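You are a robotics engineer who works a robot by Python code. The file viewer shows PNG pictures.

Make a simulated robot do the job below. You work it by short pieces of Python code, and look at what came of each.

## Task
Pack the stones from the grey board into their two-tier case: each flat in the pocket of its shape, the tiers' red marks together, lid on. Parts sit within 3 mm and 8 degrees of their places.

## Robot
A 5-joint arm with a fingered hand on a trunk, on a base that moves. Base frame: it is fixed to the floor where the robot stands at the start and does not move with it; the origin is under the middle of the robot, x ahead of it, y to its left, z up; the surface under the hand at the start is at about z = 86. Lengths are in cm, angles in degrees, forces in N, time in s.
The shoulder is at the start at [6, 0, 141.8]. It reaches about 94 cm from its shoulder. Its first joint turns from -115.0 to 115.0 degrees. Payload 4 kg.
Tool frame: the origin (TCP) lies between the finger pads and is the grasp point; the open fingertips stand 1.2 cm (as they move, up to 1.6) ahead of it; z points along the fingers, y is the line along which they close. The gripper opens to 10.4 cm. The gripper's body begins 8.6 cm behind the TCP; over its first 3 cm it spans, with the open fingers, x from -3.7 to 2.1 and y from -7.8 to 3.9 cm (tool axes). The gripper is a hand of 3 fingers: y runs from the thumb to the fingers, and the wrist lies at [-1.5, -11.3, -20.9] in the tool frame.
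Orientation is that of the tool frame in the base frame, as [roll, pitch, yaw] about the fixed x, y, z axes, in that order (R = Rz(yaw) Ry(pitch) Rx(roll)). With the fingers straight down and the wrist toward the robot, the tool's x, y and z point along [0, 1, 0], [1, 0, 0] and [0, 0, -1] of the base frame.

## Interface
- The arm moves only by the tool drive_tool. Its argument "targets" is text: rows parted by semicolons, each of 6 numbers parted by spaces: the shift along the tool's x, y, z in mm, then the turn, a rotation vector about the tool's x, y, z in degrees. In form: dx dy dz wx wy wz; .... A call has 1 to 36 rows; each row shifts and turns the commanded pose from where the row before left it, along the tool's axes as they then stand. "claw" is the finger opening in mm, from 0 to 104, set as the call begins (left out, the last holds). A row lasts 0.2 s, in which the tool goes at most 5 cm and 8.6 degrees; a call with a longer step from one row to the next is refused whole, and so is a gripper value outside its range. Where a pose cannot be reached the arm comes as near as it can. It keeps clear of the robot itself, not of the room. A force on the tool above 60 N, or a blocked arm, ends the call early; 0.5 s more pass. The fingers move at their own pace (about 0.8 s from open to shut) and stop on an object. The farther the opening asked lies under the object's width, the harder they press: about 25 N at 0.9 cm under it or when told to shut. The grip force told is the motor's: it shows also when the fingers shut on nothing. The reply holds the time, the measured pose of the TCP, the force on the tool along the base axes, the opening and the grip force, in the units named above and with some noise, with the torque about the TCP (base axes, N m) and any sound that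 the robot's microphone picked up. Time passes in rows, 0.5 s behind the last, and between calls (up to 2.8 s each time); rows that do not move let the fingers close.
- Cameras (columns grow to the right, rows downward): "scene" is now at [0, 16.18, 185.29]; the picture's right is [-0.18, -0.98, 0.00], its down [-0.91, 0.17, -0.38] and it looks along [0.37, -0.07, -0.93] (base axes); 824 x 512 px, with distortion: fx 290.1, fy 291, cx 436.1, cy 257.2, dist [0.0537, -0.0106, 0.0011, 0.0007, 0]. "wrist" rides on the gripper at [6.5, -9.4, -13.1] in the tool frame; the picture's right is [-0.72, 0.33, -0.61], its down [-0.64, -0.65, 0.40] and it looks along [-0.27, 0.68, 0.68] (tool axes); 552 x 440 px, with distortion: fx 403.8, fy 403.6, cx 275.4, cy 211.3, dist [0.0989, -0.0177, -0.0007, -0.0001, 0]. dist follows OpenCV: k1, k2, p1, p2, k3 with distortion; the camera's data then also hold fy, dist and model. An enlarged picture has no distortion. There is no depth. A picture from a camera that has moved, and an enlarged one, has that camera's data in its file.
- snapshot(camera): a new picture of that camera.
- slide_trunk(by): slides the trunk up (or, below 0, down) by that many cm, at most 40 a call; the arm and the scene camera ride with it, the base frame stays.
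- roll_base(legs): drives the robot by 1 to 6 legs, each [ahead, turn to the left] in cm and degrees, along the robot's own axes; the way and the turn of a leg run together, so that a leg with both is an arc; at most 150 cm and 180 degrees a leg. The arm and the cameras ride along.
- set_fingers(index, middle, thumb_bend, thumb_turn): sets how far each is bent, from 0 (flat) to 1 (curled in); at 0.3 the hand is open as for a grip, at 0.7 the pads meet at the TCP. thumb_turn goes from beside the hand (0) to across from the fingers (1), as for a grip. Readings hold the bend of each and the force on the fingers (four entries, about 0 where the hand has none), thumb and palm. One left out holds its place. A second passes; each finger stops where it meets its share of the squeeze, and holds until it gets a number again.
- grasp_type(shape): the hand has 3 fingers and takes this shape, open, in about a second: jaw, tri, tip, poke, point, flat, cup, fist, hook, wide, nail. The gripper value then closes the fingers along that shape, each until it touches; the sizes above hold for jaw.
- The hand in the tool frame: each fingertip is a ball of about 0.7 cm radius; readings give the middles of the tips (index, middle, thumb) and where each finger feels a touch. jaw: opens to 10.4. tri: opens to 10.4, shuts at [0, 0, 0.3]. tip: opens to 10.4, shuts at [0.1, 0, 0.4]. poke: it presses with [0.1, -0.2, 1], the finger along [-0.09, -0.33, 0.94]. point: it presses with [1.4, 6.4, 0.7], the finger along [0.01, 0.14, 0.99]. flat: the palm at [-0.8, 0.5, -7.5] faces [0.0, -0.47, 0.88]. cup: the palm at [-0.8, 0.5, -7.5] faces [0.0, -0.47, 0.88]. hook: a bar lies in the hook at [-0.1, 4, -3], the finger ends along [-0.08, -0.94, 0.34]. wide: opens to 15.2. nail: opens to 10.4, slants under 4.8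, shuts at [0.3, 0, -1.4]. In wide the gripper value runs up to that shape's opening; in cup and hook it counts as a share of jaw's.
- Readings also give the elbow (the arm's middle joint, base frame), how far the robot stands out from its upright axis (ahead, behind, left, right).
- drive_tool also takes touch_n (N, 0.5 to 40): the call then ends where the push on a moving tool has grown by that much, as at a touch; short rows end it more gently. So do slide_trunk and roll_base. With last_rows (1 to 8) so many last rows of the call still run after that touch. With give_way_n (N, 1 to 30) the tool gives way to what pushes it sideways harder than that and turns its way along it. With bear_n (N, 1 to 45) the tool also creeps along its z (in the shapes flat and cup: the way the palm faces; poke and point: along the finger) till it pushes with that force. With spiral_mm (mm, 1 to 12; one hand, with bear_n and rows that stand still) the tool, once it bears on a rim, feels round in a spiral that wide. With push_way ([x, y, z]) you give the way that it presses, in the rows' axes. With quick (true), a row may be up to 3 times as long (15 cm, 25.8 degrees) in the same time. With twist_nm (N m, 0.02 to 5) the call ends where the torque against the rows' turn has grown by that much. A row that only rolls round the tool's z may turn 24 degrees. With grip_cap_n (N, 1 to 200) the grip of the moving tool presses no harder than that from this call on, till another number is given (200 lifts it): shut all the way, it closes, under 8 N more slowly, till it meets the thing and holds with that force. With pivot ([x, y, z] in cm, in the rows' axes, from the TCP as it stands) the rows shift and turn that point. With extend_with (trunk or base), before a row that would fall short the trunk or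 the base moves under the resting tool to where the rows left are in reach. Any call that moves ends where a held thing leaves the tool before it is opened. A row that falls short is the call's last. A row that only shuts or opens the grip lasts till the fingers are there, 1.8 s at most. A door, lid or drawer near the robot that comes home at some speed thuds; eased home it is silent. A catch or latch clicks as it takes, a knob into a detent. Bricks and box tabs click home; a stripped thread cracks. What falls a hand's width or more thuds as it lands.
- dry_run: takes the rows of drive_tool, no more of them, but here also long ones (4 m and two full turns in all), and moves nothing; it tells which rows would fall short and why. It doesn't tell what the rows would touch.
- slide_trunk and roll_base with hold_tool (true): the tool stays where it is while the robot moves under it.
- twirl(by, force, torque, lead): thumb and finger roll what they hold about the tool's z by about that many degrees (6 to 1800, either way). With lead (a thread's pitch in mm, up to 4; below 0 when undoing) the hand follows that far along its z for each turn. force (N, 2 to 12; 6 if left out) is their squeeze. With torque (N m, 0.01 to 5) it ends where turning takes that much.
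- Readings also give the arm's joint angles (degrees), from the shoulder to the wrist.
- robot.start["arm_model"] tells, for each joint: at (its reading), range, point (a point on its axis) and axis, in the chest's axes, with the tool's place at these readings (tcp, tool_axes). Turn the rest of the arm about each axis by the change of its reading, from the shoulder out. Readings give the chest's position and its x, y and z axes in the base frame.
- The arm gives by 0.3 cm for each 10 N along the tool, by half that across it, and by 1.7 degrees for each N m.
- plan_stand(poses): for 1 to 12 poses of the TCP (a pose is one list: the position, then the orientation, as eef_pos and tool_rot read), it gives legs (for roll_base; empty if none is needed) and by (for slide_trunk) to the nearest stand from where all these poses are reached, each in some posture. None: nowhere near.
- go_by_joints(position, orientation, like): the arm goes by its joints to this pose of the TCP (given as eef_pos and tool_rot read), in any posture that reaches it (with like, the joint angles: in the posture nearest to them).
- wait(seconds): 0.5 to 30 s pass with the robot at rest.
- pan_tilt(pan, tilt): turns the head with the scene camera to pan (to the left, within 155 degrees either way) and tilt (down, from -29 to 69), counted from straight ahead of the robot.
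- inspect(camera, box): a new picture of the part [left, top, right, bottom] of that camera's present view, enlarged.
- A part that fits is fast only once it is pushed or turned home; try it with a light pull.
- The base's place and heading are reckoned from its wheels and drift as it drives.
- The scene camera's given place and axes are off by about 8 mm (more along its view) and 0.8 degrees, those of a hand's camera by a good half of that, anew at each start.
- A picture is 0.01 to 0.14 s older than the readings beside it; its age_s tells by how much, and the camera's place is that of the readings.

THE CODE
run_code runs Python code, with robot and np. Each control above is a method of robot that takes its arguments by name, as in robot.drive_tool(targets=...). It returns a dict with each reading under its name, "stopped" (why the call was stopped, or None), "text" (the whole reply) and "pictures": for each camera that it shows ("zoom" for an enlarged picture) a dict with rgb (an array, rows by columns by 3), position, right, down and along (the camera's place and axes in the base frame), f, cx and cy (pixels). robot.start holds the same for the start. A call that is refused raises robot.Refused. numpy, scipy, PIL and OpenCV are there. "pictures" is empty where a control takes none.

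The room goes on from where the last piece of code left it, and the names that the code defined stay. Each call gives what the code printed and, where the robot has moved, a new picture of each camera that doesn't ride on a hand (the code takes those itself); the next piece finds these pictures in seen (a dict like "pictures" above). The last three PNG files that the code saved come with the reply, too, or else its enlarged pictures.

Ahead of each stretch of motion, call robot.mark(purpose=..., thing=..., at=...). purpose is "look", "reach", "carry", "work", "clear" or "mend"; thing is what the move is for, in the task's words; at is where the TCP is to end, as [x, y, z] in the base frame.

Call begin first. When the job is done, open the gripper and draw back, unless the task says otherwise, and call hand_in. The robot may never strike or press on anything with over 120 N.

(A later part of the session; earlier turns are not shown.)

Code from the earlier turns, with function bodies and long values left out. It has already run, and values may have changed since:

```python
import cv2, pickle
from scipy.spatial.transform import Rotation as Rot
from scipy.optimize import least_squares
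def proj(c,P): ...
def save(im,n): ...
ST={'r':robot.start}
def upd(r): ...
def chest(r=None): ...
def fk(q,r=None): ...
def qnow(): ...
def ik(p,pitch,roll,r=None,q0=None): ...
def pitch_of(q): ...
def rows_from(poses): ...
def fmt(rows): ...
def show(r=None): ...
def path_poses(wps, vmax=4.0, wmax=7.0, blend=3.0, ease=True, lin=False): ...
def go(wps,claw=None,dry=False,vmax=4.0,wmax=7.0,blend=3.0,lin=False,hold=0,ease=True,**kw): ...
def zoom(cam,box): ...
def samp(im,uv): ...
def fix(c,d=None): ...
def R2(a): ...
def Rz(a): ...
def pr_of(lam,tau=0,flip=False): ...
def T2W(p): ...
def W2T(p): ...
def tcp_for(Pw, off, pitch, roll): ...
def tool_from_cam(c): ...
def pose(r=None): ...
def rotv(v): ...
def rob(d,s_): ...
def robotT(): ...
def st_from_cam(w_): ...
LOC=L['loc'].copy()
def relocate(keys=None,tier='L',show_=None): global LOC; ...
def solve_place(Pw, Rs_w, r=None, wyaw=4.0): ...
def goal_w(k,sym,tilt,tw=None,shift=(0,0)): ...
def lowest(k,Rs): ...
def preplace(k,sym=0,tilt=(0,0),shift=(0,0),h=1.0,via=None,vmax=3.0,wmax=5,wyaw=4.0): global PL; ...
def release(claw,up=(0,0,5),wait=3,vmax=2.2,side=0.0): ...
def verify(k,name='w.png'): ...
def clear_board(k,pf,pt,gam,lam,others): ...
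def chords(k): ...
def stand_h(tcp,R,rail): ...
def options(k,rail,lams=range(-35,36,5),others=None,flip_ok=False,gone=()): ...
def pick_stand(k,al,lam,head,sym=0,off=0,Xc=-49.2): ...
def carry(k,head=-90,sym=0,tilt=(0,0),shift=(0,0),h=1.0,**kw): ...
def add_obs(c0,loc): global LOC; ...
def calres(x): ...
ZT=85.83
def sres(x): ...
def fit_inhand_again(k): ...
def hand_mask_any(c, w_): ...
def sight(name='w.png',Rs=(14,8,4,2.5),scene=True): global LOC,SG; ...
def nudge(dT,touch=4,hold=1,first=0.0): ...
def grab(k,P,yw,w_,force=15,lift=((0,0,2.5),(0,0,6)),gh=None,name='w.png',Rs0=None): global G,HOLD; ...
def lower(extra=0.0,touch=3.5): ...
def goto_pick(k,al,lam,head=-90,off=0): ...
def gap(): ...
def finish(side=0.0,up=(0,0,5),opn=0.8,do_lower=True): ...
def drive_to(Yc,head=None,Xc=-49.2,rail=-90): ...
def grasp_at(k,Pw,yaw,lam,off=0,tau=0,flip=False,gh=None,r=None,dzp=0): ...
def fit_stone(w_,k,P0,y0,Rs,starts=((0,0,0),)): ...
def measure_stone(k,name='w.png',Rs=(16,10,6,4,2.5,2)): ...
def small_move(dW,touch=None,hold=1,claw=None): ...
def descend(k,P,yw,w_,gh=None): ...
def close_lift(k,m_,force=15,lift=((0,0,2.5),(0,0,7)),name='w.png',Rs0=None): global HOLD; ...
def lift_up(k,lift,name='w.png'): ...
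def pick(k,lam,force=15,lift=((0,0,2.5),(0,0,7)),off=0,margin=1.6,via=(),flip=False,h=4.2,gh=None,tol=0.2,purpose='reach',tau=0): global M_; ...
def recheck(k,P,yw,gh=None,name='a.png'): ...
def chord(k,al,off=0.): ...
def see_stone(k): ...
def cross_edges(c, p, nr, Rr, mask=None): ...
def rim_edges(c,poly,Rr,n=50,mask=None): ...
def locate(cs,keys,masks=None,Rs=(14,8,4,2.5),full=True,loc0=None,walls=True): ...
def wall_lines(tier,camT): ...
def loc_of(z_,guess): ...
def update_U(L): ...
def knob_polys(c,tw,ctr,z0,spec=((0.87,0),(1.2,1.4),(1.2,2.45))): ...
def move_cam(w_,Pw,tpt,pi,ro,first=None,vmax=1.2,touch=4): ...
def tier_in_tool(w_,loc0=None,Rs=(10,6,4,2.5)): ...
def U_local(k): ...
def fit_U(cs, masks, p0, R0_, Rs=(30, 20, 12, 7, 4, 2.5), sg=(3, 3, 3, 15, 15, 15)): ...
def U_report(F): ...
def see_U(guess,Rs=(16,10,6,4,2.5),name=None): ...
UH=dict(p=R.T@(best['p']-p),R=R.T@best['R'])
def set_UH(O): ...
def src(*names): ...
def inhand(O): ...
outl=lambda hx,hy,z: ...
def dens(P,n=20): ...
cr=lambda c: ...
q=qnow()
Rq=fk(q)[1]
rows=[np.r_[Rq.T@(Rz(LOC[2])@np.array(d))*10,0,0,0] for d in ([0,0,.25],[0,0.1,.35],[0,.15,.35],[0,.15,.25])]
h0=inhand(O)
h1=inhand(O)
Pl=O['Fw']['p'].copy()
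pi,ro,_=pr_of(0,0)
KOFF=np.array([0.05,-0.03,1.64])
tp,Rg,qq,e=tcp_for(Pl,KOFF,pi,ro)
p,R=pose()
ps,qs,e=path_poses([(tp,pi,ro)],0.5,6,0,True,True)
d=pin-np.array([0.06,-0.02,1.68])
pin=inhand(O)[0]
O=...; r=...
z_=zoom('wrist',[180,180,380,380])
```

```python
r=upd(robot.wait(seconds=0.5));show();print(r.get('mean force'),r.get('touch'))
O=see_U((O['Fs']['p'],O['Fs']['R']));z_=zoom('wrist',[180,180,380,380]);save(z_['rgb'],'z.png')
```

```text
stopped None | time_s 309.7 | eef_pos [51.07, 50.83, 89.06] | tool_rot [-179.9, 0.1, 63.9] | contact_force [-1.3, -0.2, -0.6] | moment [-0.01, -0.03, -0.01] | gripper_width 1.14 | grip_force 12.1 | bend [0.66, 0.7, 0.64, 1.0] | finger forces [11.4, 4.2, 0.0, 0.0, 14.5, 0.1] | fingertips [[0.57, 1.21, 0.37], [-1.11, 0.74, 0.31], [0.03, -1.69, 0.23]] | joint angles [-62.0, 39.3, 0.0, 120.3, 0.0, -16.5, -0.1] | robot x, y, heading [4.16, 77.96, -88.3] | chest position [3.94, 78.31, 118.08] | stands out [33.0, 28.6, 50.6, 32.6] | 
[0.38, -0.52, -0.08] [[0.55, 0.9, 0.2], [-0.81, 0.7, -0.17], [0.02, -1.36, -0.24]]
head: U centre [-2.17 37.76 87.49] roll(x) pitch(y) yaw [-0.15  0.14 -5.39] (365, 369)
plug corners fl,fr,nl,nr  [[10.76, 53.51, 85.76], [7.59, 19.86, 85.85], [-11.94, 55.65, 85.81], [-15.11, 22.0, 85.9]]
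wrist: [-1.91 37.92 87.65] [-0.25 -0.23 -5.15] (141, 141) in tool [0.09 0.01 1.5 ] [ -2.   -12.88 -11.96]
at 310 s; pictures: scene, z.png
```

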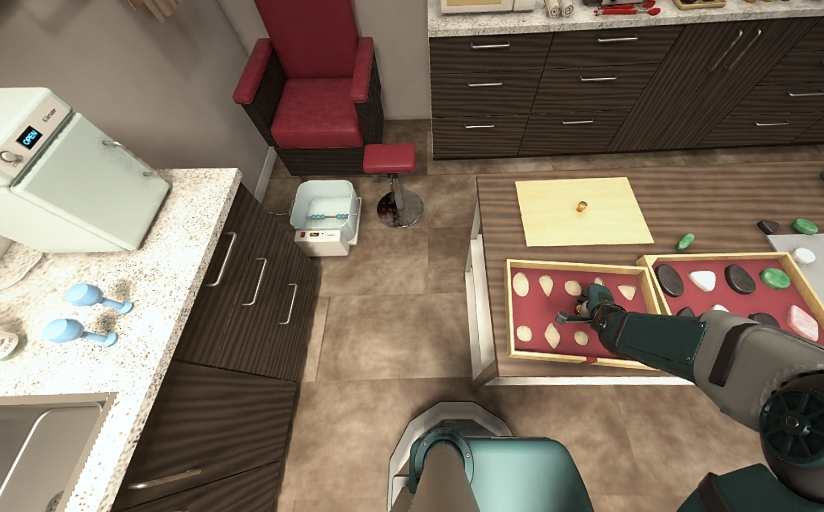

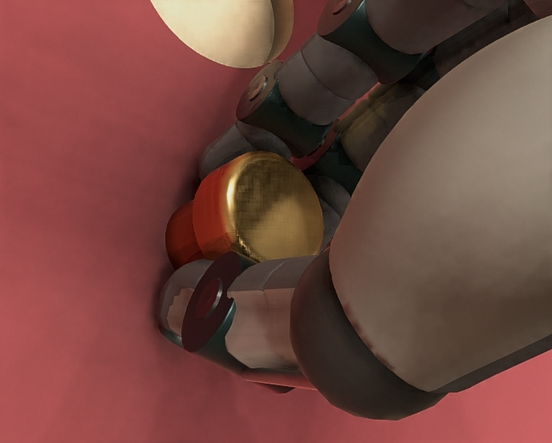

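```python
p,R=pose();q=qnow()
robot.mark(purpose='carry',thing='upper tier',at=[float(v) for v in T2W([0,0,92.7])])
Rq=fk(q)[1]
rows=[np.zeros(6)]+[np.r_[Rq.T@(Rz(LOC[2])@np.array(d))*10,0,0,0] for d in ([0,0,.3],[0.05,0.05,.4],[.1,.1,.45],[.1,.1,.35])]
r=upd(robot.drive_tool(targets=fmt(rows)));show()
O=see_U((O['Fs']['p']+[0,0,1.2],O['Fs']['R']));h0=inhand(O)
r=upd(robot.wait(seconds=1.5));show();print(r.get('mean force'),r.get('touch'))
O=see_U((O['Fs']['p'],O['Fs']['R']));h1=inhand(O);print('change',h1[0]-h0[0],np.degrees(Rot.from_matrix(h1[1]@h0[1].T).as_rotvec()))
z_=zoom('wrist',[180,180,380,380]);save(z_['rgb'],'z.png')
```

```text
stopped None | time_s 311.2 | eef_pos [51.36, 50.95, 90.65] | tool_rot [179.9, 0.0, 64.0] | contact_force [-0.2, 0.4, -6.6] | moment [0.04, 0.02, 0.01] | gripper_width 1.14 | grip_force 18.2 | bend [0.66, 0.7, 0.63, 1.0] | finger forces [13.6, 5.5, 0.0, 0.0, 17.2, 0.0] | fingertips [[0.57, 1.21, 0.37], [-0.92, 0.76, 0.37], [0.01, -1.47, 0.17]] | joint angles [-62.4, 36.8, 0.0, 120.5, 0.0, -14.3, 0.1] | robot x, y, heading [4.16, 77.96, -88.3] | chest position [3.97, 78.3, 118.09] | stands out [32.7, 28.6, 51.0, 32.6] | 
head: U centre [-1.81 37.88 89.22] roll(x) pitch(y) yaw [ 0.06  1.52 -2.44] (366, 366)
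plug corners fl,fr,nl,nr  [[10.26, 54.28, 87.27], [8.82, 20.51, 87.24], [-12.52, 55.25, 87.88], [-13.95, 21.48, 87.84]]
wrist: [-1.65 38.09 89.26] [ 0.07  1.26 -2.32] (149, 150) in tool [0.08 0.05 1.44] [ -0.82 -13.19 -14.91]
stopped None | time_s 312.7 | eef_pos [51.35, 50.95, 90.64] | tool_rot [179.9, 0.0, 64.0] | contact_force [0.2, 0.0, -5.7] | moment [0.02, 0.01, 0.01] | gripper_width 1.14 | grip_force 17.5 | bend [0.66, 0.7, 0.63, 1.0] | finger forces [13.5, 5.4, 0.0, 0.1, 17.2, 0.0] | fingertips [[0.57, 1.21, 0.37], [-0.92, 0.76, 0.37], [0.01, -1.47, 0.17]] | joint angles [-62.4, 36.8, 0.0, 120.5, 0.0, -14.3, 0.1] | robot x, y, heading [4.16, 77.96, -88.3] | chest position [3.96, 78.31, 118.09] | stands out [32.7, 28.6, 51.0, 32.6] | 
[0.06, -0.04, -5.89] [[0.49, 0.94, 0.04], [-0.71, 0.69, -0.02], [0.01, -1.12, -0.08]]
head: U centre [-1.79 37.91 89.2 ] roll(x) pitch(y) yaw [ 0.14  1.55 -2.54] (366, 366)
plug corners fl,fr,nl,nr  [[10.3, 54.3, 87.27], [8.8, 20.53, 87.19], [-12.47, 55.31, 87.89], [-13.97, 21.54, 87.81]]
wrist: [-1.65 38.09 89.25] [ 0.1   1.25 -2.36] (149, 149) in tool [0.09 0.06 1.44] [ -0.81 -13.15 -14.86]
change [0. 0. 0.] [0.01 0.04 0.05]
at 313 s; pictures: scene, z.png
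```

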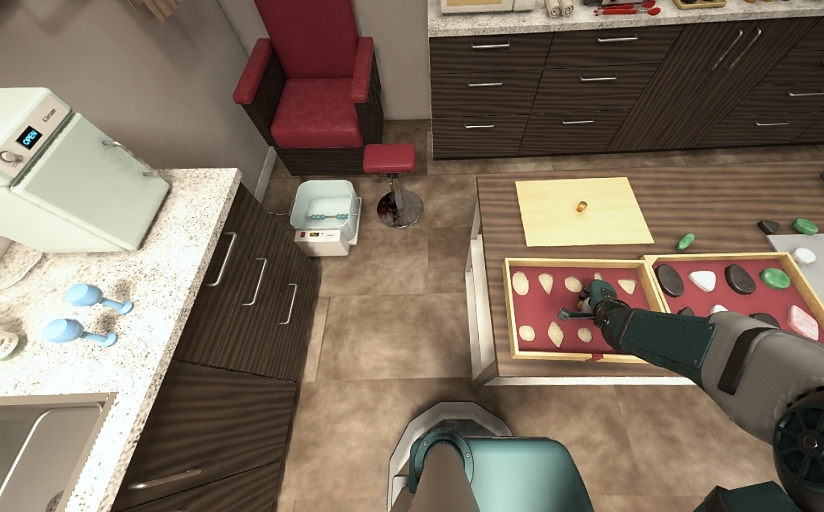

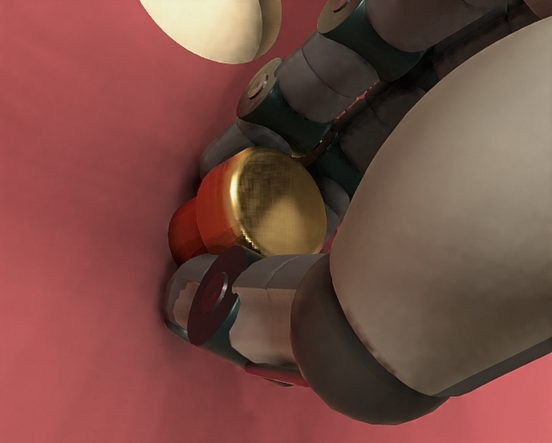

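```python
set_UH(O)
def shifted(ahead):
    r=dict(ST['r']);pc,Rc=chest();r['chest position']=list(pc+Rc[:,0]*ahead);return r
def solveU(Pw,Rs_w,r=None,w=(1,1,1)):
    def ev(x):
        p=np.array(Pw,float);q0=None
        for _ in range(3):
            qq,e=ik(p,x[0],x[1],r,q0);q0=qq;R=fk(qq,r)[1];p=Pw-R@UH['p']
        return p,R,qq,e,np.degrees(Rot.from_matrix(R@UH['R']@Rs_w.T).as_rotvec())
    q=qnow();s_=least_squares(lambda x:ev(x)[4]*w,[pitch_of(q),q[6]+.01],diff_step=None,max_nfev=12,x_scale=1.0,jac='3-point')
    p,R,qq,e,er=ev(s_.x);return dict(tp=p,R=R,q=qq,e=e,er=er,pi=s_.x[0],ro=s_.x[1])
Pw=T2W([0,0,93.3]);Rw=Rz(LOC[2]);res_=[]
for ah in (34,36,38):
    s_=solveU(Pw,Rw,shifted(ah),w=(1,1,0.001));res_.append((ah,s_['er'][2]));print(ah,s_['er'],s_['pi'],s_['ro'],s_['q'])
A_=np.array(res_);ah=float(np.polyval(np.polyfit(A_[:,1],A_[:,0],1),0));s_=solveU(Pw,Rw,shifted(ah),w=(1,1,0.001));print(ah,s_)
pc,Rc=chest();tp_now=s_['tp']-Rc[:,0]*ah;print(W2T(tp_now),W2T(pose()[0]))
```

```text
34 [-0.    0.   -5.73] 51.73506733991457 0.7550633379134266 [-59.55  34.47   0.   114.68   0.    -7.42   0.76]
36 [-0.    0.   -3.92] 51.73495314559297 0.7535033059163058 [-61.36  33.52   0.   116.63   0.    -8.41   0.75]
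38 [-0.    0.   -2.05] 51.73486722913409 0.7518839239001353 [-63.23  32.63   0.   118.44   0.    -9.34   0.75]
40.23399329333862 {'tp': array([54.59, 13.02, 94.74]), 'R': array([[ 0.4 ,  0.92,  0.02],
       [ 0.92, -0.4 , -0.  ],
       [ 0.01,  0.02, -1.  ]]), 'q': array([-65.39,  31.73,   0.  , 120.29,   0.  , -10.29,   0.75]), 'e': np.float64(2.6107007145801953e-14), 'er': array([ 0.  , -0.  ,  0.12]), 'pi': np.float64(51.73480888468187), 'ro': np.float64(0.7500075512027465)}
[ 0.34 40.18 94.75] [-1.78 37.98 90.64]
at 313 s; pictures: none, as the robot has not moved
```

```python
p,R=pose()
r=go([(p+(tp_now-p)*[.3,.3,.6],(s_['pi']+pitch_of(qnow()))/2,s_['ro']/2),(tp_now,s_['pi'],s_['ro'])],vmax=1.3,wmax=2,blend=1.5,lin=True);show()
h0=inhand(O);O=see_U((pose()[0]+pose()[1]@UH['p'],pose()[1]@UH['R']));h1=inhand(O)
ch=np.degrees(Rot.from_matrix(h1[1]@h0[1].T).as_rotvec());print('change',h1[0]-h0[0],ch)
if np.abs(ch).max()<1.0 and np.abs(h1[0]-h0[0]).max()<0.08:
    ahead=40.1+(O['pT'][1]-40.15)*0.3
    r=upd(robot.roll_base(legs=[[round(float(ahead),1),0]]));show();print(robotT())
    h0=h1;O=see_U((pose()[0]+pose()[1]@UH['p'],pose()[1]@UH['R']),name='u.png');h1=inhand(O);print('change',h1[0]-h0[0],np.degrees(Rot.from_matrix(h1[1]@h0[1].T).as_rotvec()))
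```

```text
stopped None | time_s 314.3 | eef_pos [53.38, 53.18, 94.85] | tool_rot [179.2, -0.6, 66.3] | contact_force [-0.6, -0.2, -5.7] | moment [0.01, -0.01, 0.0] | gripper_width 1.12 | grip_force 18.0 | bend [0.66, 0.7, 0.63, 1.0] | finger forces [14.0, 3.7, 0.0, 0.1, 17.4, 0.0] | fingertips [[0.72, 1.2, 0.39], [-1.15, 0.73, 0.38], [0.16, -1.49, 0.21]] | joint angles [-65.5, 31.5, 0.0, 120.0, 0.0, -9.4, 1.1] | robot x, y, heading [4.16, 77.96, -88.3] | chest position [3.97, 78.31, 118.09] | stands out [30.4, 28.6, 53.0, 32.6] | 
head: U centre [ 0.36 40.15 93.35] roll(x) pitch(y) yaw [0.52 0.48 0.23] (369, 376)
plug corners fl,fr,nl,nr  [[11.68, 57.11, 91.75], [11.82, 23.31, 91.45], [-11.11, 57.02, 91.94], [-10.98, 23.22, 91.64]]
wrist: [ 0.45 40.19 93.49] [0.48 0.2  0.78] (152, 152) in tool [0.16 0.06 1.44] [-0.08  0.13 -0.75]
change [0.07 0.   0.  ] [ 0.06  0.08 -0.67]
stopped None | time_s 316.9 | eef_pos [54.57, 14.48, 94.94] | tool_rot [179.1, -0.7, 66.7] | contact_force [0.4, -0.4, -5.8] | moment [-0.01, -0.02, 0.0] | gripper_width 1.12 | grip_force 17.9 | bend [0.66, 0.71, 0.63, 1.0] | finger forces [17.1, 4.3, 0.0, 0.1, 20.4, 0.0] | fingertips [[0.55, 1.2, 0.37], [-1.11, 0.58, 0.34], [0.18, -1.52, 0.23]] | joint angles [-65.5, 31.5, 0.0, 120.0, 0.0, -9.3, 1.0] | robot x, y, heading [4.82, 38.95, -87.8] | chest position [4.99, 39.26, 118.03] | stands out [30.3, 28.6, 53.0, 32.6] | 
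[-48.59  28.23 -90.34]
head: U centre [ 0.08  1.39 93.42] roll(x) pitch(y) yaw [-0.61  0.74 -0.05] (364, 370)
plug corners fl,fr,nl,nr  [[11.47, 18.27, 91.43], [11.45, -15.53, 91.79], [-11.33, 18.28, 91.72], [-11.35, -15.51, 92.08]]
wrist: [ 0.17  1.42 93.39] [-0.49  0.43  0.62] (151, 151) in tool [0.09 0.09 1.41] [-0.4  -0.73 -0.24]
change [-0.06  0.03 -0.03] [-0.33 -0.86  0.52]
at 317 s; pictures: scene, u.png
```

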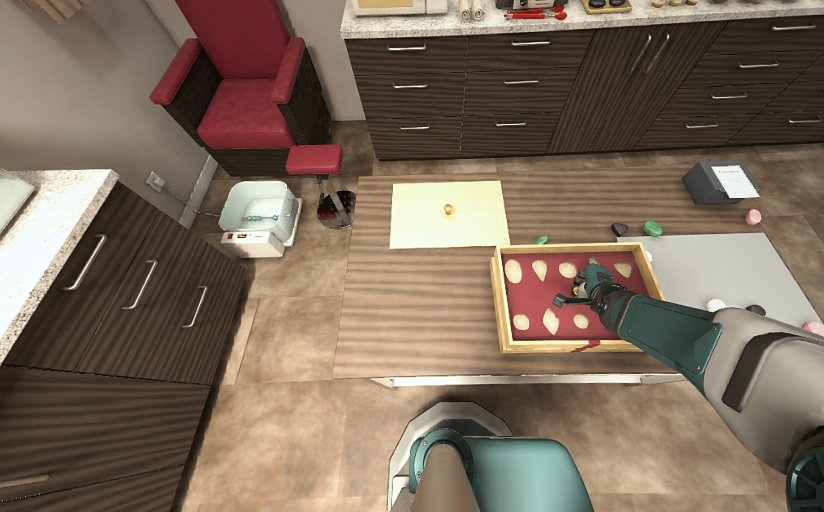

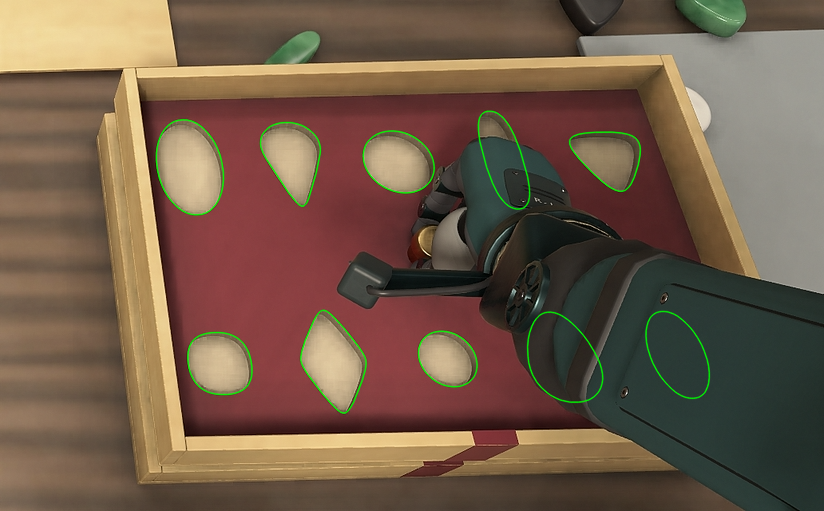

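```python
def edge3(A,B,n=30): return np.linspace(A,B,n)
HX,HY=12.35,17.875
def box_lines(z):
    return dict(front=edge3([-HX,HY,z],[-HX,-HY,z]),left=edge3([HX,HY,z],[-HX,HY,z]),far=edge3([HX,HY,z],[HX,-HY,z]),right=edge3([HX,-HY,z],[-HX,-HY,z]))
def draw_lines(c,Ls,cols,s=1):
    im=c['rgb'].copy()
    if s!=1: im=cv2.resize(im,None,fx=s,fy=s,interpolation=cv2.INTER_CUBIC)
    for P,col in zip(Ls,cols):
        uv=proj(c,P);cv2.polylines(im,[np.round(((uv+.5)*s-.5)*8).astype(np.int32)],False,col,1,cv2.LINE_AA,3)
    return im
ZZ=[fix(zoom('scene',b_)) for b_ in ([485,285,622,370],[478,232,615,317],[560,290,697,375])]
def ulines(F,zs=(3.11,-1.16)): return [P@F['R'].T+F['p'] for z in zs for P in list(box_lines(z).values())[:2]]
def llines(zs=(85.83,89.92)): return [T2W(P) for z in zs for P in list(box_lines(z).values())[:2]]
save(np.vstack([np.hstack([c['rgb'][:510],draw_lines(c,ulines(O['Fs'])+llines(),[(0,255,0)]*4+[(0,0,255)]*4)[:510]]) for c in ZZ]),'e.png')
```

```text
at 317 s; pictures: e.png
```

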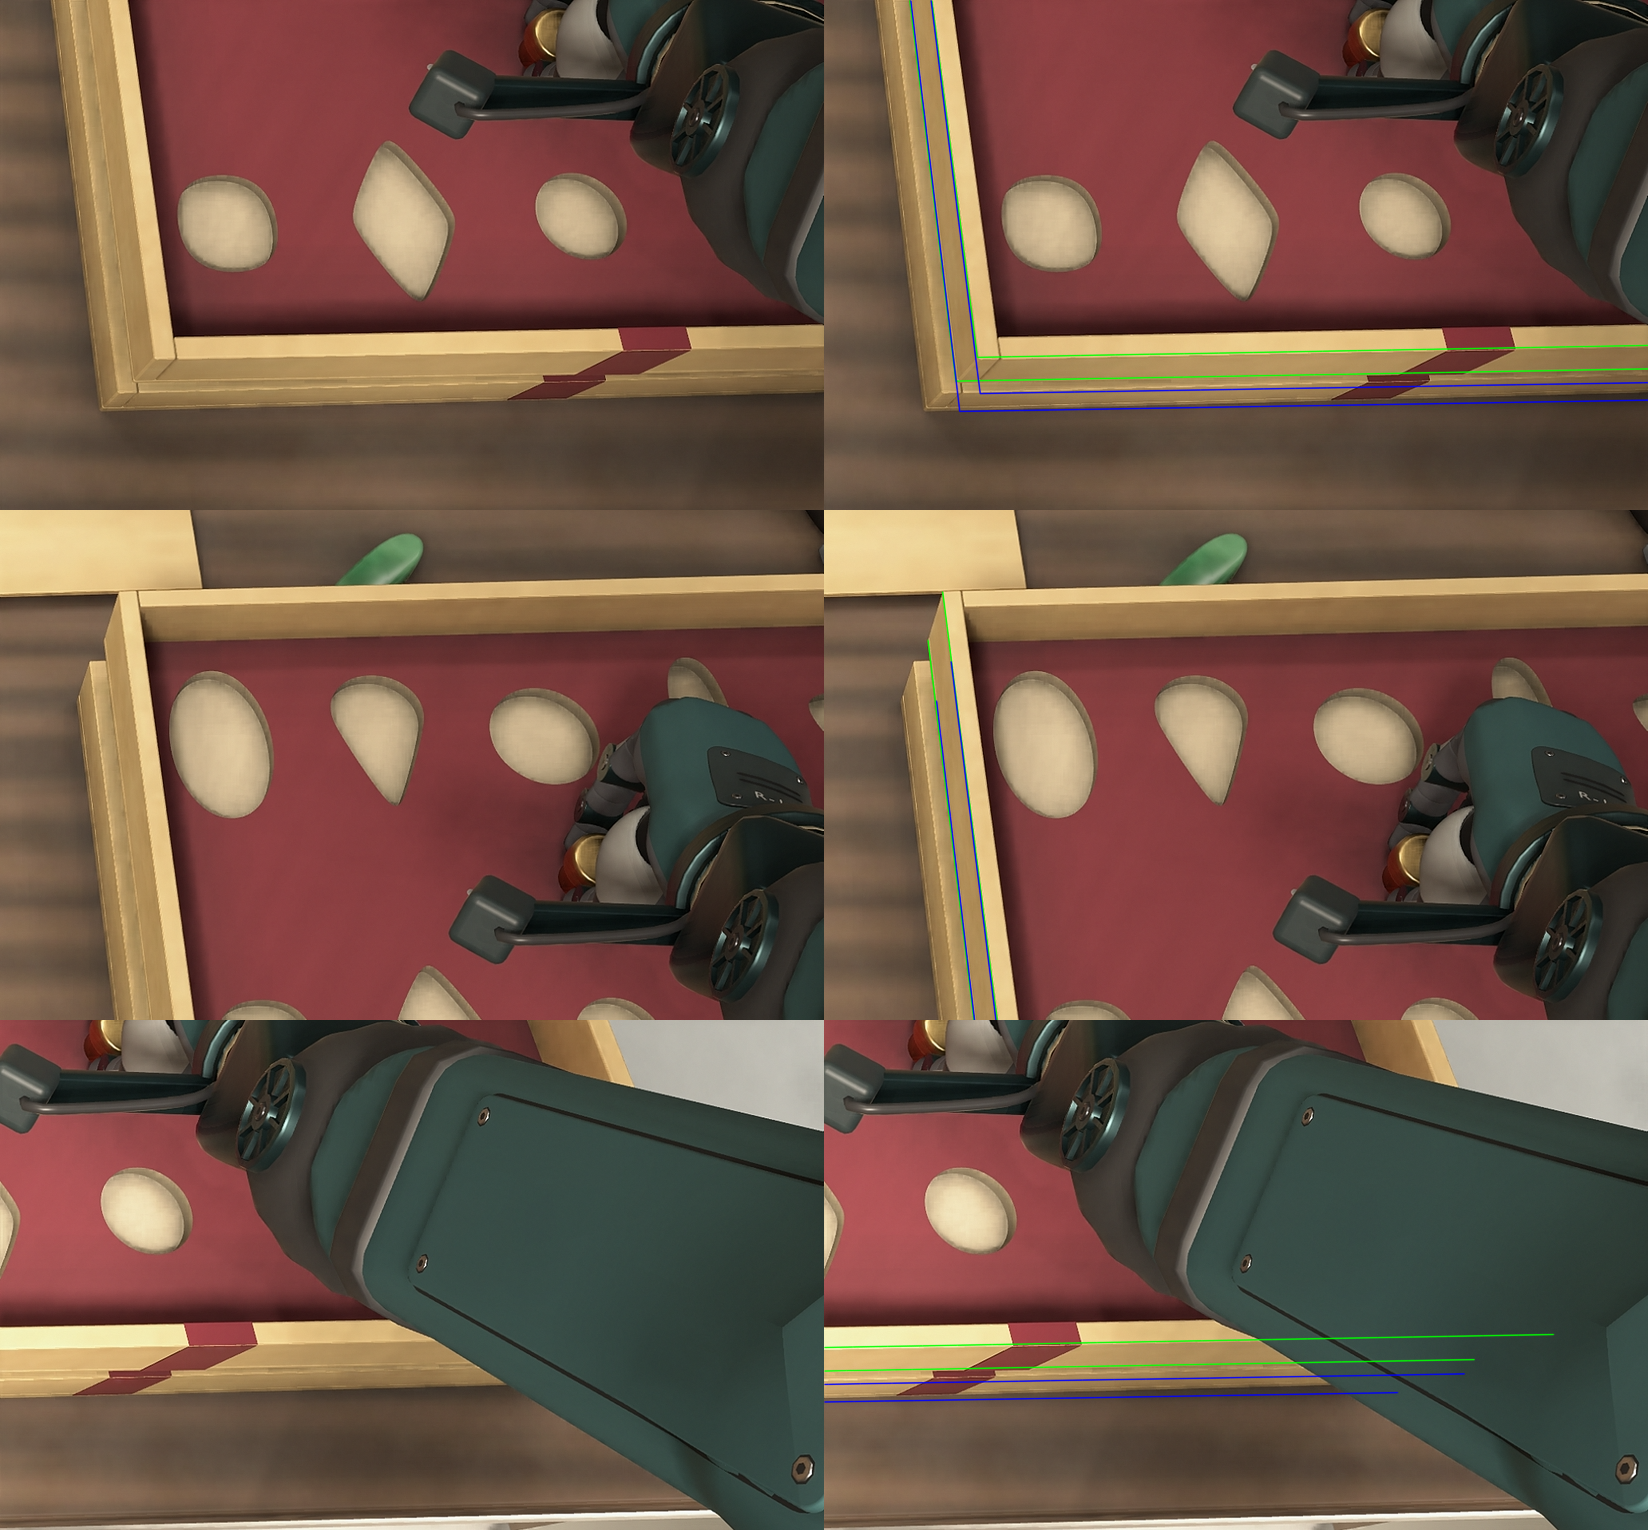

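```python
def line_edges(c,Pw,Nw,Rr,pol=1,minc=12):
    # points of the strongest brightness step (pol=1: bright inside, dark along Nw) near the 3D points Pw
    if '_g' not in c: c['_g']=cv2.GaussianBlur(c['rgb'].astype(np.float32),(0,0),0.7)
    u=proj(c,Pw);d=np.gradient(u,axis=0);d/=np.linalg.norm(d,axis=1)[:,None];nr=np.c_[d[:,1],-d[:,0]];nr*=np.sign(((proj(c,Pw+.1*Nw)-u)*nr).sum(1))[:,None]
    h,w=c['rgb'].shape[:2];ts=np.arange(-Rr-2,Rr+2.01,.25);E=[];I=[]
    for i in range(len(u)):
        if not(Rr+4<u[i,0]<w-Rr-4 and Rr+4<u[i,1]<h-Rr-4): continue
        pr=np.mean([samp(c['_g'],(u[i]+k_*d[i])[None]+ts[:,None]*nr[i]) for k_ in(-2,-1,0,1,2)],0)
        if (pr[:,0]<pr[:,1]*1.02).any(): continue   # arm or board
        g=-pol*(pr[8:,:2].mean(1)-pr[:-8,:2].mean(1));j=g.argmax()
        if g[j]<minc or j<2 or j>len(g)-3: continue
        w_=np.clip(g[max(0,j-4):j+5]-0.6*g[j],0,None);t_=(ts[4:-4][max(0,j-4):j+5]*w_).sum()/w_.sum()
        E.append(u[i]+t_*nr[i]);I.append(i)
    return np.array(E).reshape(-1,2),np.array(I,int),nr
def fit_Lbox(cs,loc0,spec=None,Rs=(14,6,3),verbose=True):
    spec=spec or [(edge3([-HX,HY-.6,ZT],[-HX,-HY+.6,ZT],70),[-1,0,0]),(edge3([HX-.6,HY,ZT],[-HX+.6,HY,ZT],50),[0,1,0])]
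    loc=np.array(loc0,float);tw=lambda P,l:np.c_[P[:,:2]@R2(l[2]).T+l[:2],P[:,2]]
    for Rr in Rs:
        ob=[]
        for c in cs:
            for j,(P,N) in enumerate(spec):
                E,I,nr=line_edges(c,tw(P,loc),Rz(loc[2])@np.array(N,float),Rr)
                if len(E)>3: ob.append((c,P[I],nr[I],E,j))
        f=lambda l:np.concatenate([((E-proj(c,tw(P,l)))*nr).sum(1) for c,P,nr,E,j in ob])
        loc=least_squares(lambda l:rob(f(l),max(Rr/5,.5)),loc).x
    if verbose:
        for c,P,nr,E,j in ob:
            d=((E-proj(c,tw(P,loc)))*nr).sum(1);print('  edge',j,len(d),np.round([np.median(x) for x in np.array_split(d,3)],2))
    return loc,ob
loc,ob=fit_Lbox(ZZ,LOC+np.r_[R2(LOC[2])@[0.1,1.6],0]);print(loc,loc-LOC);LOC=loc.copy()
Fz=fit_U(ZZ+[O['z']],[None]*4,O['Fs']['p'],O['Fs']['R'],Rs=(5,3,2));U_report(Fz);print(robotT())
c=ZZ[0];im=draw_lines(c,ulines(Fz)+llines(),[(0,255,0)]*4+[(0,0,255)]*4,s=3);im0=cv2.resize(c['rgb'],None,fx=3,fy=3,interpolation=cv2.INTER_CUBIC)
c=ZZ[1];im2=draw_lines(c,ulines(Fz)+llines(),[(0,255,0)]*4+[(0,0,255)]*4,s=3);im3=cv2.resize(c['rgb'],None,fx=3,fy=3,interpolation=cv2.INTER_CUBIC)
save(np.vstack([np.hstack([im0[930:1290,240:690],im0[930:1290,1480:2130],im3[300:660,180:630]]),np.hstack([im[930:1290,240:690],im[930:1290,1480:2130],im2[300:660,180:630]])]),'e.png')
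```

```text
edge 0 53 [-0.01  0.01 -0.08]
  edge 1 37 [-0.18  1.24  1.24]
  edge 1 31 [-0.1   0.46  0.53]
  edge 0 36 [0.13 0.06 0.04]
[54.85 14.62  2.91] [0.14 1.54 0.52]
U centre [-0.13 -0.14 93.44] roll(x) pitch(y) yaw [-0.6   0.78 -0.56] (790, 800)
plug corners fl,fr,nl,nr  [[11.41, 16.63, 91.44], [11.08, -17.16, 91.8], [-11.39, 16.85, 91.75], [-11.72, -16.94, 92.11]]
[-48.55  27.14 -90.86]
at 317 s; pictures: e.png
```

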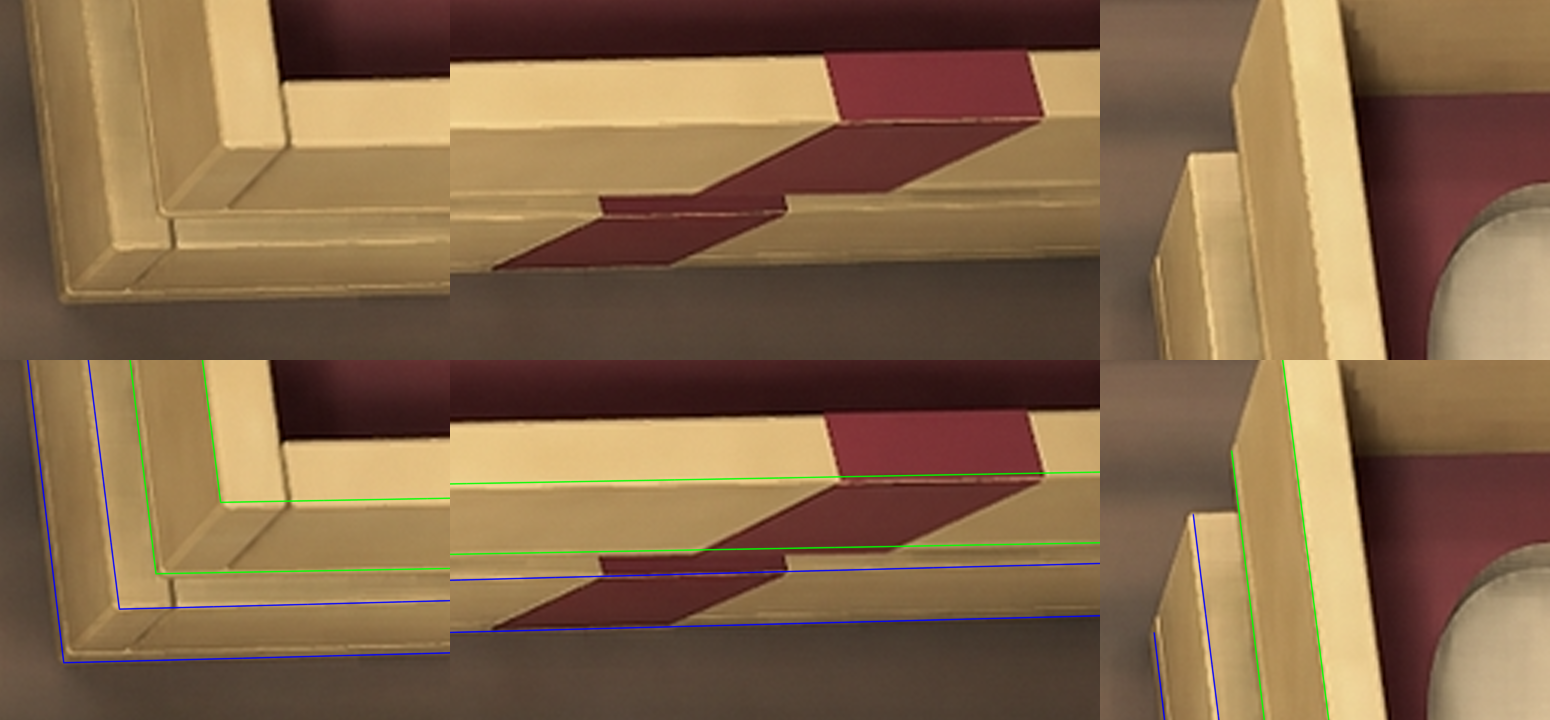

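```python
LOC=LOC+np.r_[R2(LOC[2])@[0.02,0.06],0]
UB=np.array([-0.08,-0.04,0])   # the tier's box lies this far from where its rims put it
def U_state(O,F):
    # hold as seen by the head camera, against the arm's own pose
    p,R=tool_from_cam(O['w']);UH.update(p=R.T@(F['p']+Rz(LOC[2])@UB-p),R=R.T@F['R'])
def U_move(F,goal_z,w=(1,1,3),tilt=(0,0),dry=False,**kw):
    # relative move that brings the tier seen as F to (0,0,goal_z), square
    q=qnow();p,R=fk(q);UH.update(p=R.T@(F['p']+Rz(LOC[2])@UB-p),R=R.T@F['R'])
    hp=inhand(O)[0];dp=R@(UH['p']-hp);UH['p']=hp
    s_=solveU(T2W([0,0,goal_z])-dp,Rz(LOC[2])@rotv([tilt[0],tilt[1],0]),w=w);print('left over',s_['er'],'move',Rz(-LOC[2])@(s_['tp']-p),s_['pi']-pitch_of(q),s_['ro']-q[6])
    return s_,p,R
s_,p,R=U_move(Fz,92.05)
```

```text
left over [-0.9   0.37 -0.08] move [ 0.22  0.24 -1.39] -0.4508359259743884 -0.16159697369307624
at 317 s; pictures: none, as the robot has not moved
```

```python
def do_move(s_,p,R,n=3,hold=1,**kw):
    ps=[(p,R)];rv=Rot.from_matrix(R.T@s_['R']).as_rotvec()
    for t_ in np.linspace(0,1,n+1)[1:]: ps.append((p+(s_['tp']-p)*t_,R@Rot.from_rotvec(rv*t_).as_matrix()))
    return upd(robot.drive_tool(targets=fmt(rows_from(ps)+[np.zeros(6)]*hold),**kw))
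def look_UL(guess_z):
    global O,ZZ,Fz,LOC
    O=see_U((T2W([0,0,guess_z]),Rz(LOC[2])))
    ZZ=[fix(zoom('scene',b_)) for b_ in ([485,285,622,370],[478,232,615,317],[560,290,697,375])]
    loc,ob=fit_Lbox(ZZ,LOC,Rs=(5,3),verbose=False);loc[:2]+=R2(loc[2])@[0.02,0.06];print('L moved',loc-LOC);LOC=loc
    Fz=fit_U(ZZ+[O['z']],[None]*4,O['Fs']['p'],O['Fs']['R'],Rs=(5,3,2));Fb=dict(Fz,p=Fz['p']+Rz(LOC[2])@UB);U_report(Fb)
    c=ZZ[0];im=draw_lines(c,ulines(Fb)+llines(),[(0,255,0)]*4+[(0,0,255)]*4,s=3);im0=cv2.resize(c['rgb'],None,fx=3,fy=3,interpolation=cv2.INTER_CUBIC)
    c=ZZ[1];im2=draw_lines(c,ulines(Fb)+llines(),[(0,255,0)]*4+[(0,0,255)]*4,s=3);im3=cv2.resize(c['rgb'],None,fx=3,fy=3,interpolation=cv2.INTER_CUBIC)
    save(np.vstack([np.hstack([im0[930:1290,240:690],im0[930:1290,1480:2130],im3[300:660,180:630]]),np.hstack([im[930:1290,240:690],im[930:1290,1480:2130],im2[300:660,180:630]])]),'e.png')
r=do_move(s_,p,R);show();look_UL(92.05)
```

```text
stopped None | time_s 317.7 | eef_pos [54.79, 14.57, 93.45] | tool_rot [178.8, -0.3, 67.2] | contact_force [-0.5, -0.2, -6.1] | moment [0.0, 0.01, 0.01] | gripper_width 1.14 | grip_force 17.9 | bend [0.66, 0.7, 0.63, 1.0] | finger forces [16.3, 4.4, 0.1, 0.0, 19.3, 0.0] | fingertips [[0.55, 1.2, 0.37], [-1.11, 0.58, 0.34], [0.14, -1.56, 0.22]] | joint angles [-65.9, 33.6, 0.0, 119.9, 0.0, -11.8, 0.7] | robot x, y, heading [4.82, 38.96, -87.8] | chest position [5.01, 39.12, 117.99] | stands out [30.1, 28.6, 53.2, 32.6] | 
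head: U centre [ 0.08 -0.11 92.16] roll(x) pitch(y) yaw [-0.94  0.62 -1.5 ] (362, 362)
plug corners fl,fr,nl,nr  [[11.9, 16.46, 90.1], [11.02, -17.32, 90.65], [-10.89, 17.06, 90.34], [-11.77, -16.72, 90.9]]
wrist: [ 0.15 -0.01 92.03] [-1.02  0.26 -1.39] (145, 147) in tool [0.1  0.1  1.41] [-0.2   0.05  1.4 ]
L moved [-0.01 -0.12 -0.04]
U centre [ 0.01 -0.02 92.16] roll(x) pitch(y) yaw [-0.93  0.62 -1.45] (781, 783)
plug corners fl,fr,nl,nr  [[11.81, 16.55, 90.11], [10.96, -17.23, 90.66], [-10.98, 17.13, 90.35], [-11.83, -16.65, 90.9]]
at 318 s; pictures: scene, e.png
```

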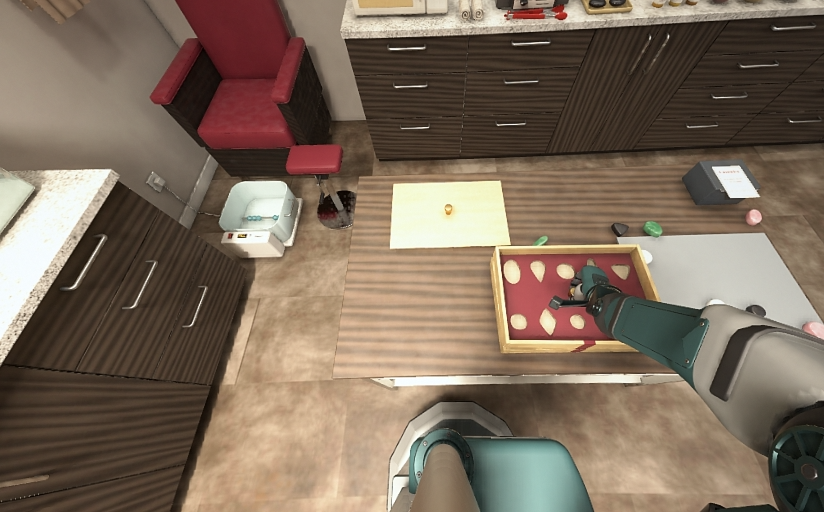

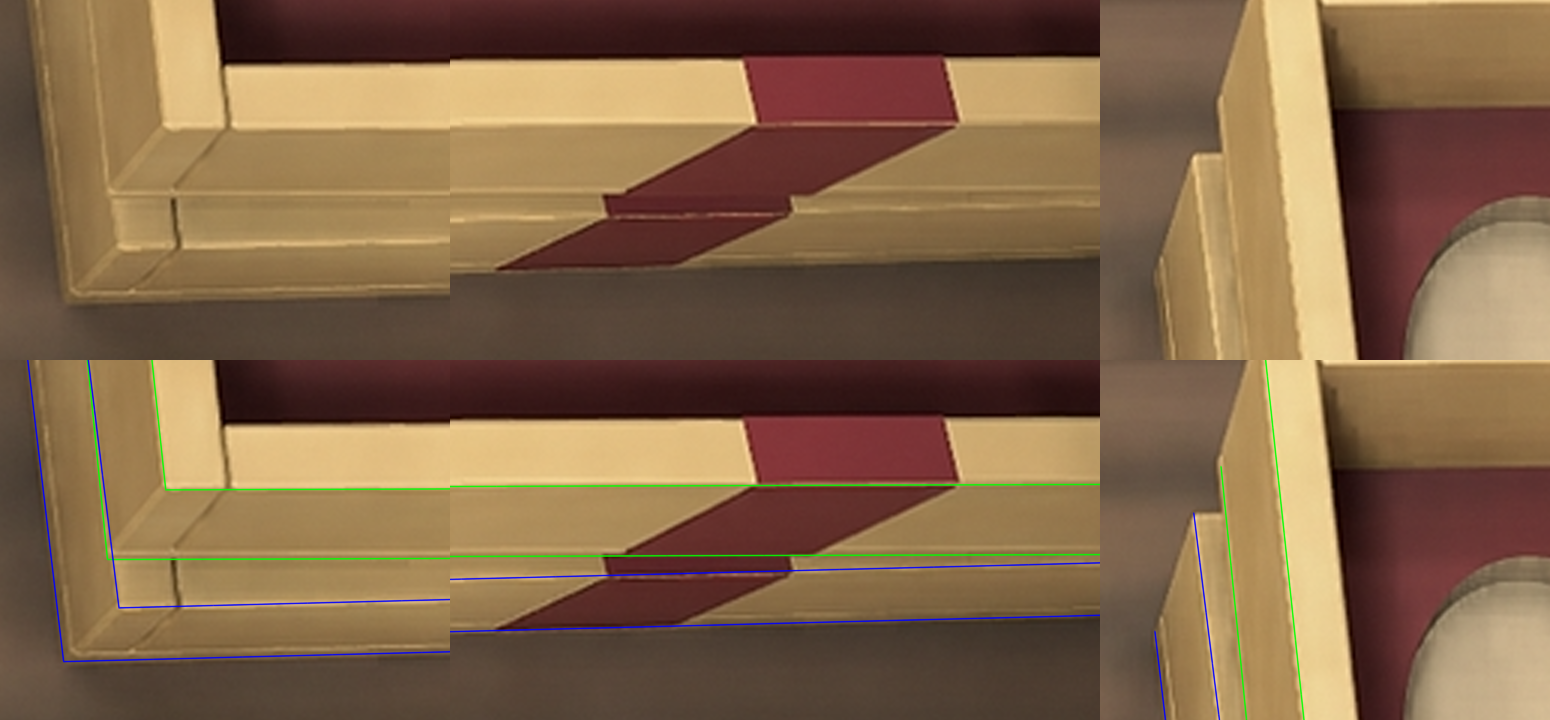

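```python
for i in range(2):
    r=upd(robot.wait(seconds=0.5));print(r['time_s'],r['finger forces'],r['fingertips'],r.get('mean force'))
    O=see_U((T2W([0,0,92.1]),Rz(LOC[2])))
```

```text
318.2 [16.2, 4.4, 0.0, 0.0, 19.4, 0.1] [[0.55, 1.2, 0.37], [-1.11, 0.58, 0.34], [0.14, -1.56, 0.22]] [0.1, -0.13, -6.01]
head: U centre [ 0.07  0.01 92.05] roll(x) pitch(y) yaw [-0.95  0.56 -1.19] (363, 363)
plug corners fl,fr,nl,nr  [[11.8, 16.64, 89.99], [11.1, -17.15, 90.56], [-10.99, 17.12, 90.22], [-11.69, -16.67, 90.78]]
wrist: [ 0.16  0.11 92.07] [-1.02  0.25 -1.01] (148, 148) in tool [0.09 0.1  1.41] [-0.19  0.06  1.06]
318.7 [16.3, 4.4, 0.0, 0.0, 19.5, 0.0] [[0.55, 1.2, 0.37], [-1.11, 0.58, 0.34], [0.14, -1.56, 0.22]] [0.4, -0.43, -6.08]
head: U centre [ 0.07  0.02 92.05] roll(x) pitch(y) yaw [-0.98  0.57 -1.24] (362, 362)
plug corners fl,fr,nl,nr  [[11.82, 16.63, 89.99], [11.09, -17.15, 90.57], [-10.98, 17.13, 90.22], [-11.71, -16.66, 90.8]]
wrist: [ 0.16  0.1  92.08] [-1.05  0.25 -1.05] (148, 148) in tool [0.09 0.1  1.41] [-0.2   0.03  1.1 ]
at 319 s; pictures: scene, 571_zoom.png, 575_zoom.png
```

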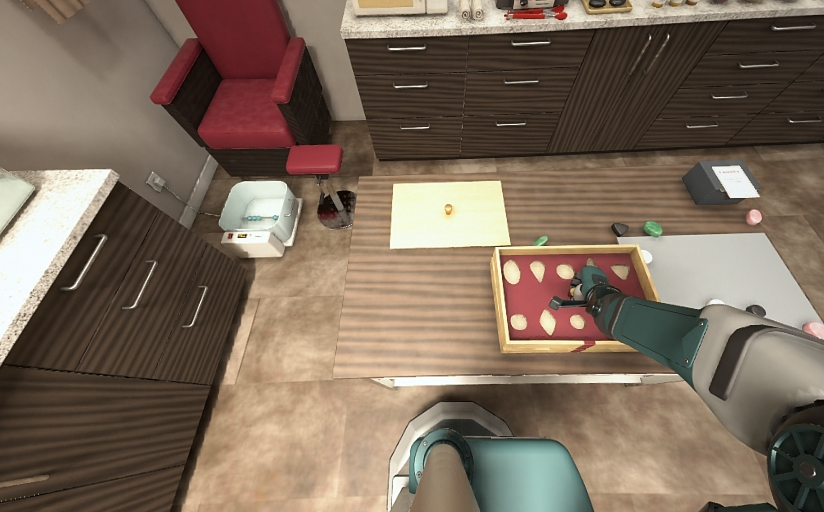

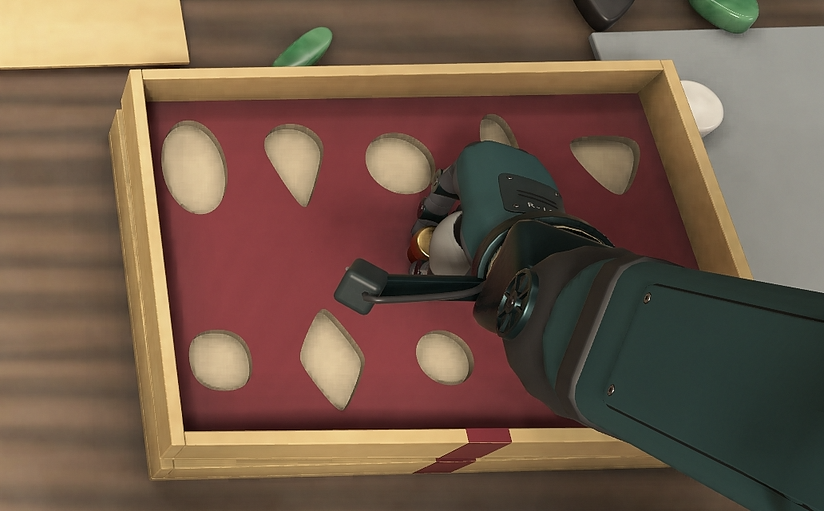

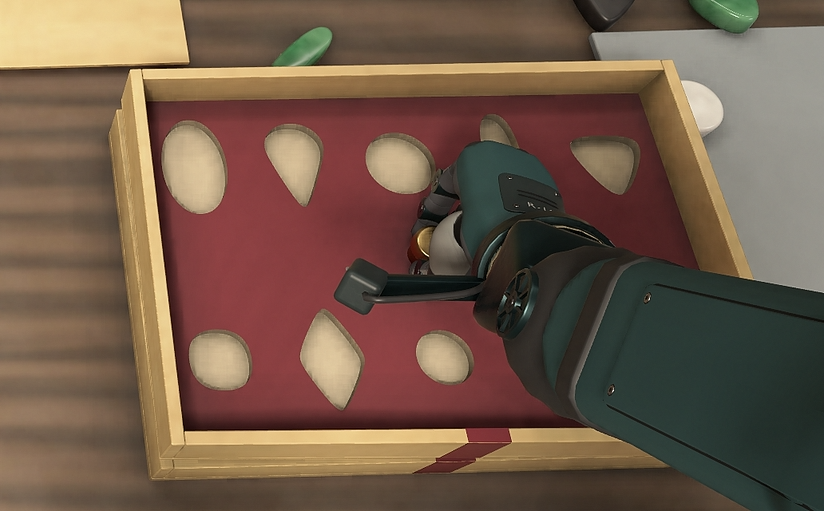

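```python
look_UL(92.05)
s_,p,R=U_move(Fz,92.5,w=(1,1,6))
r=do_move(s_,p,R,n=4,hold=3);show();look_UL(92.5)
```

```text
head: U centre [ 0.07  0.02 92.05] roll(x) pitch(y) yaw [-0.98  0.57 -1.25] (362, 362)
plug corners fl,fr,nl,nr  [[11.82, 16.63, 89.99], [11.09, -17.15, 90.57], [-10.98, 17.13, 90.22], [-11.71, -16.66, 90.8]]
wrist: [ 0.16  0.1  92.08] [-1.05  0.25 -1.06] (148, 148) in tool [0.09 0.1  1.41] [-0.19  0.03  1.11]
L moved [-0.01  0.01  0.  ]
U centre [-0.   -0.03 92.06] roll(x) pitch(y) yaw [-0.97  0.58 -1.24] (783, 785)
plug corners fl,fr,nl,nr  [[11.74, 16.59, 90.0], [11.01, -17.2, 90.57], [-11.05, 17.08, 90.23], [-11.78, -16.7, 90.8]]
left over [-1.81  0.75 -0.04] move [0.01 0.05 0.44] -0.08834668017502878 -1.3465410268844515
stopped None | time_s 320.3 | eef_pos [54.67, 14.79, 93.76] | tool_rot [178.6, 0.3, 68.4] | contact_force [0.5, 0.7, -5.3] | moment [-0.03, -0.02, 0.0] | gripper_width 1.01 | grip_force 18.0 | bend [0.68, 0.69, 0.63, 1.0] | finger forces [14.8, 5.0, 0.1, 0.0, 18.7, 0.1] | fingertips [[0.48, 1.08, 0.34], [-0.98, 0.76, 0.35], [-0.1, -1.62, 0.29]] | joint angles [-66.0, 33.0, 0.0, 120.1, 0.0, -11.5, -0.4] | robot x, y, heading [4.82, 38.96, -87.8] | chest position [5.0, 39.12, 117.99] | stands out [29.8, 28.6, 53.2, 32.6] | 
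head: U centre [-0.09  0.1  92.36] roll(x) pitch(y) yaw [ 1.01 -1.72  2.02] (368, 368)
plug corners fl,fr,nl,nr  [[10.74, 17.42, 91.34], [11.95, -16.35, 90.75], [-12.04, 16.62, 90.66], [-10.83, -17.16, 90.06]]
wrist: [ 0.01  0.29 92.51] [ 1.01 -2.22  2.12] (146, 146) in tool [ 0.02 -0.03  1.46] [-1.52  3.74 -2.34]
L moved [ 0.01  0.04 -0.02]
U centre [-0.19  0.03 92.37] roll(x) pitch(y) yaw [ 1.02 -1.73  2.06] (792, 792)
plug corners fl,fr,nl,nr  [[10.63, 17.35, 91.36], [11.86, -16.42, 90.75], [-12.14, 16.54, 90.67], [-10.91, -17.24, 90.06]]
at 320 s; pictures: scene, e.png
```

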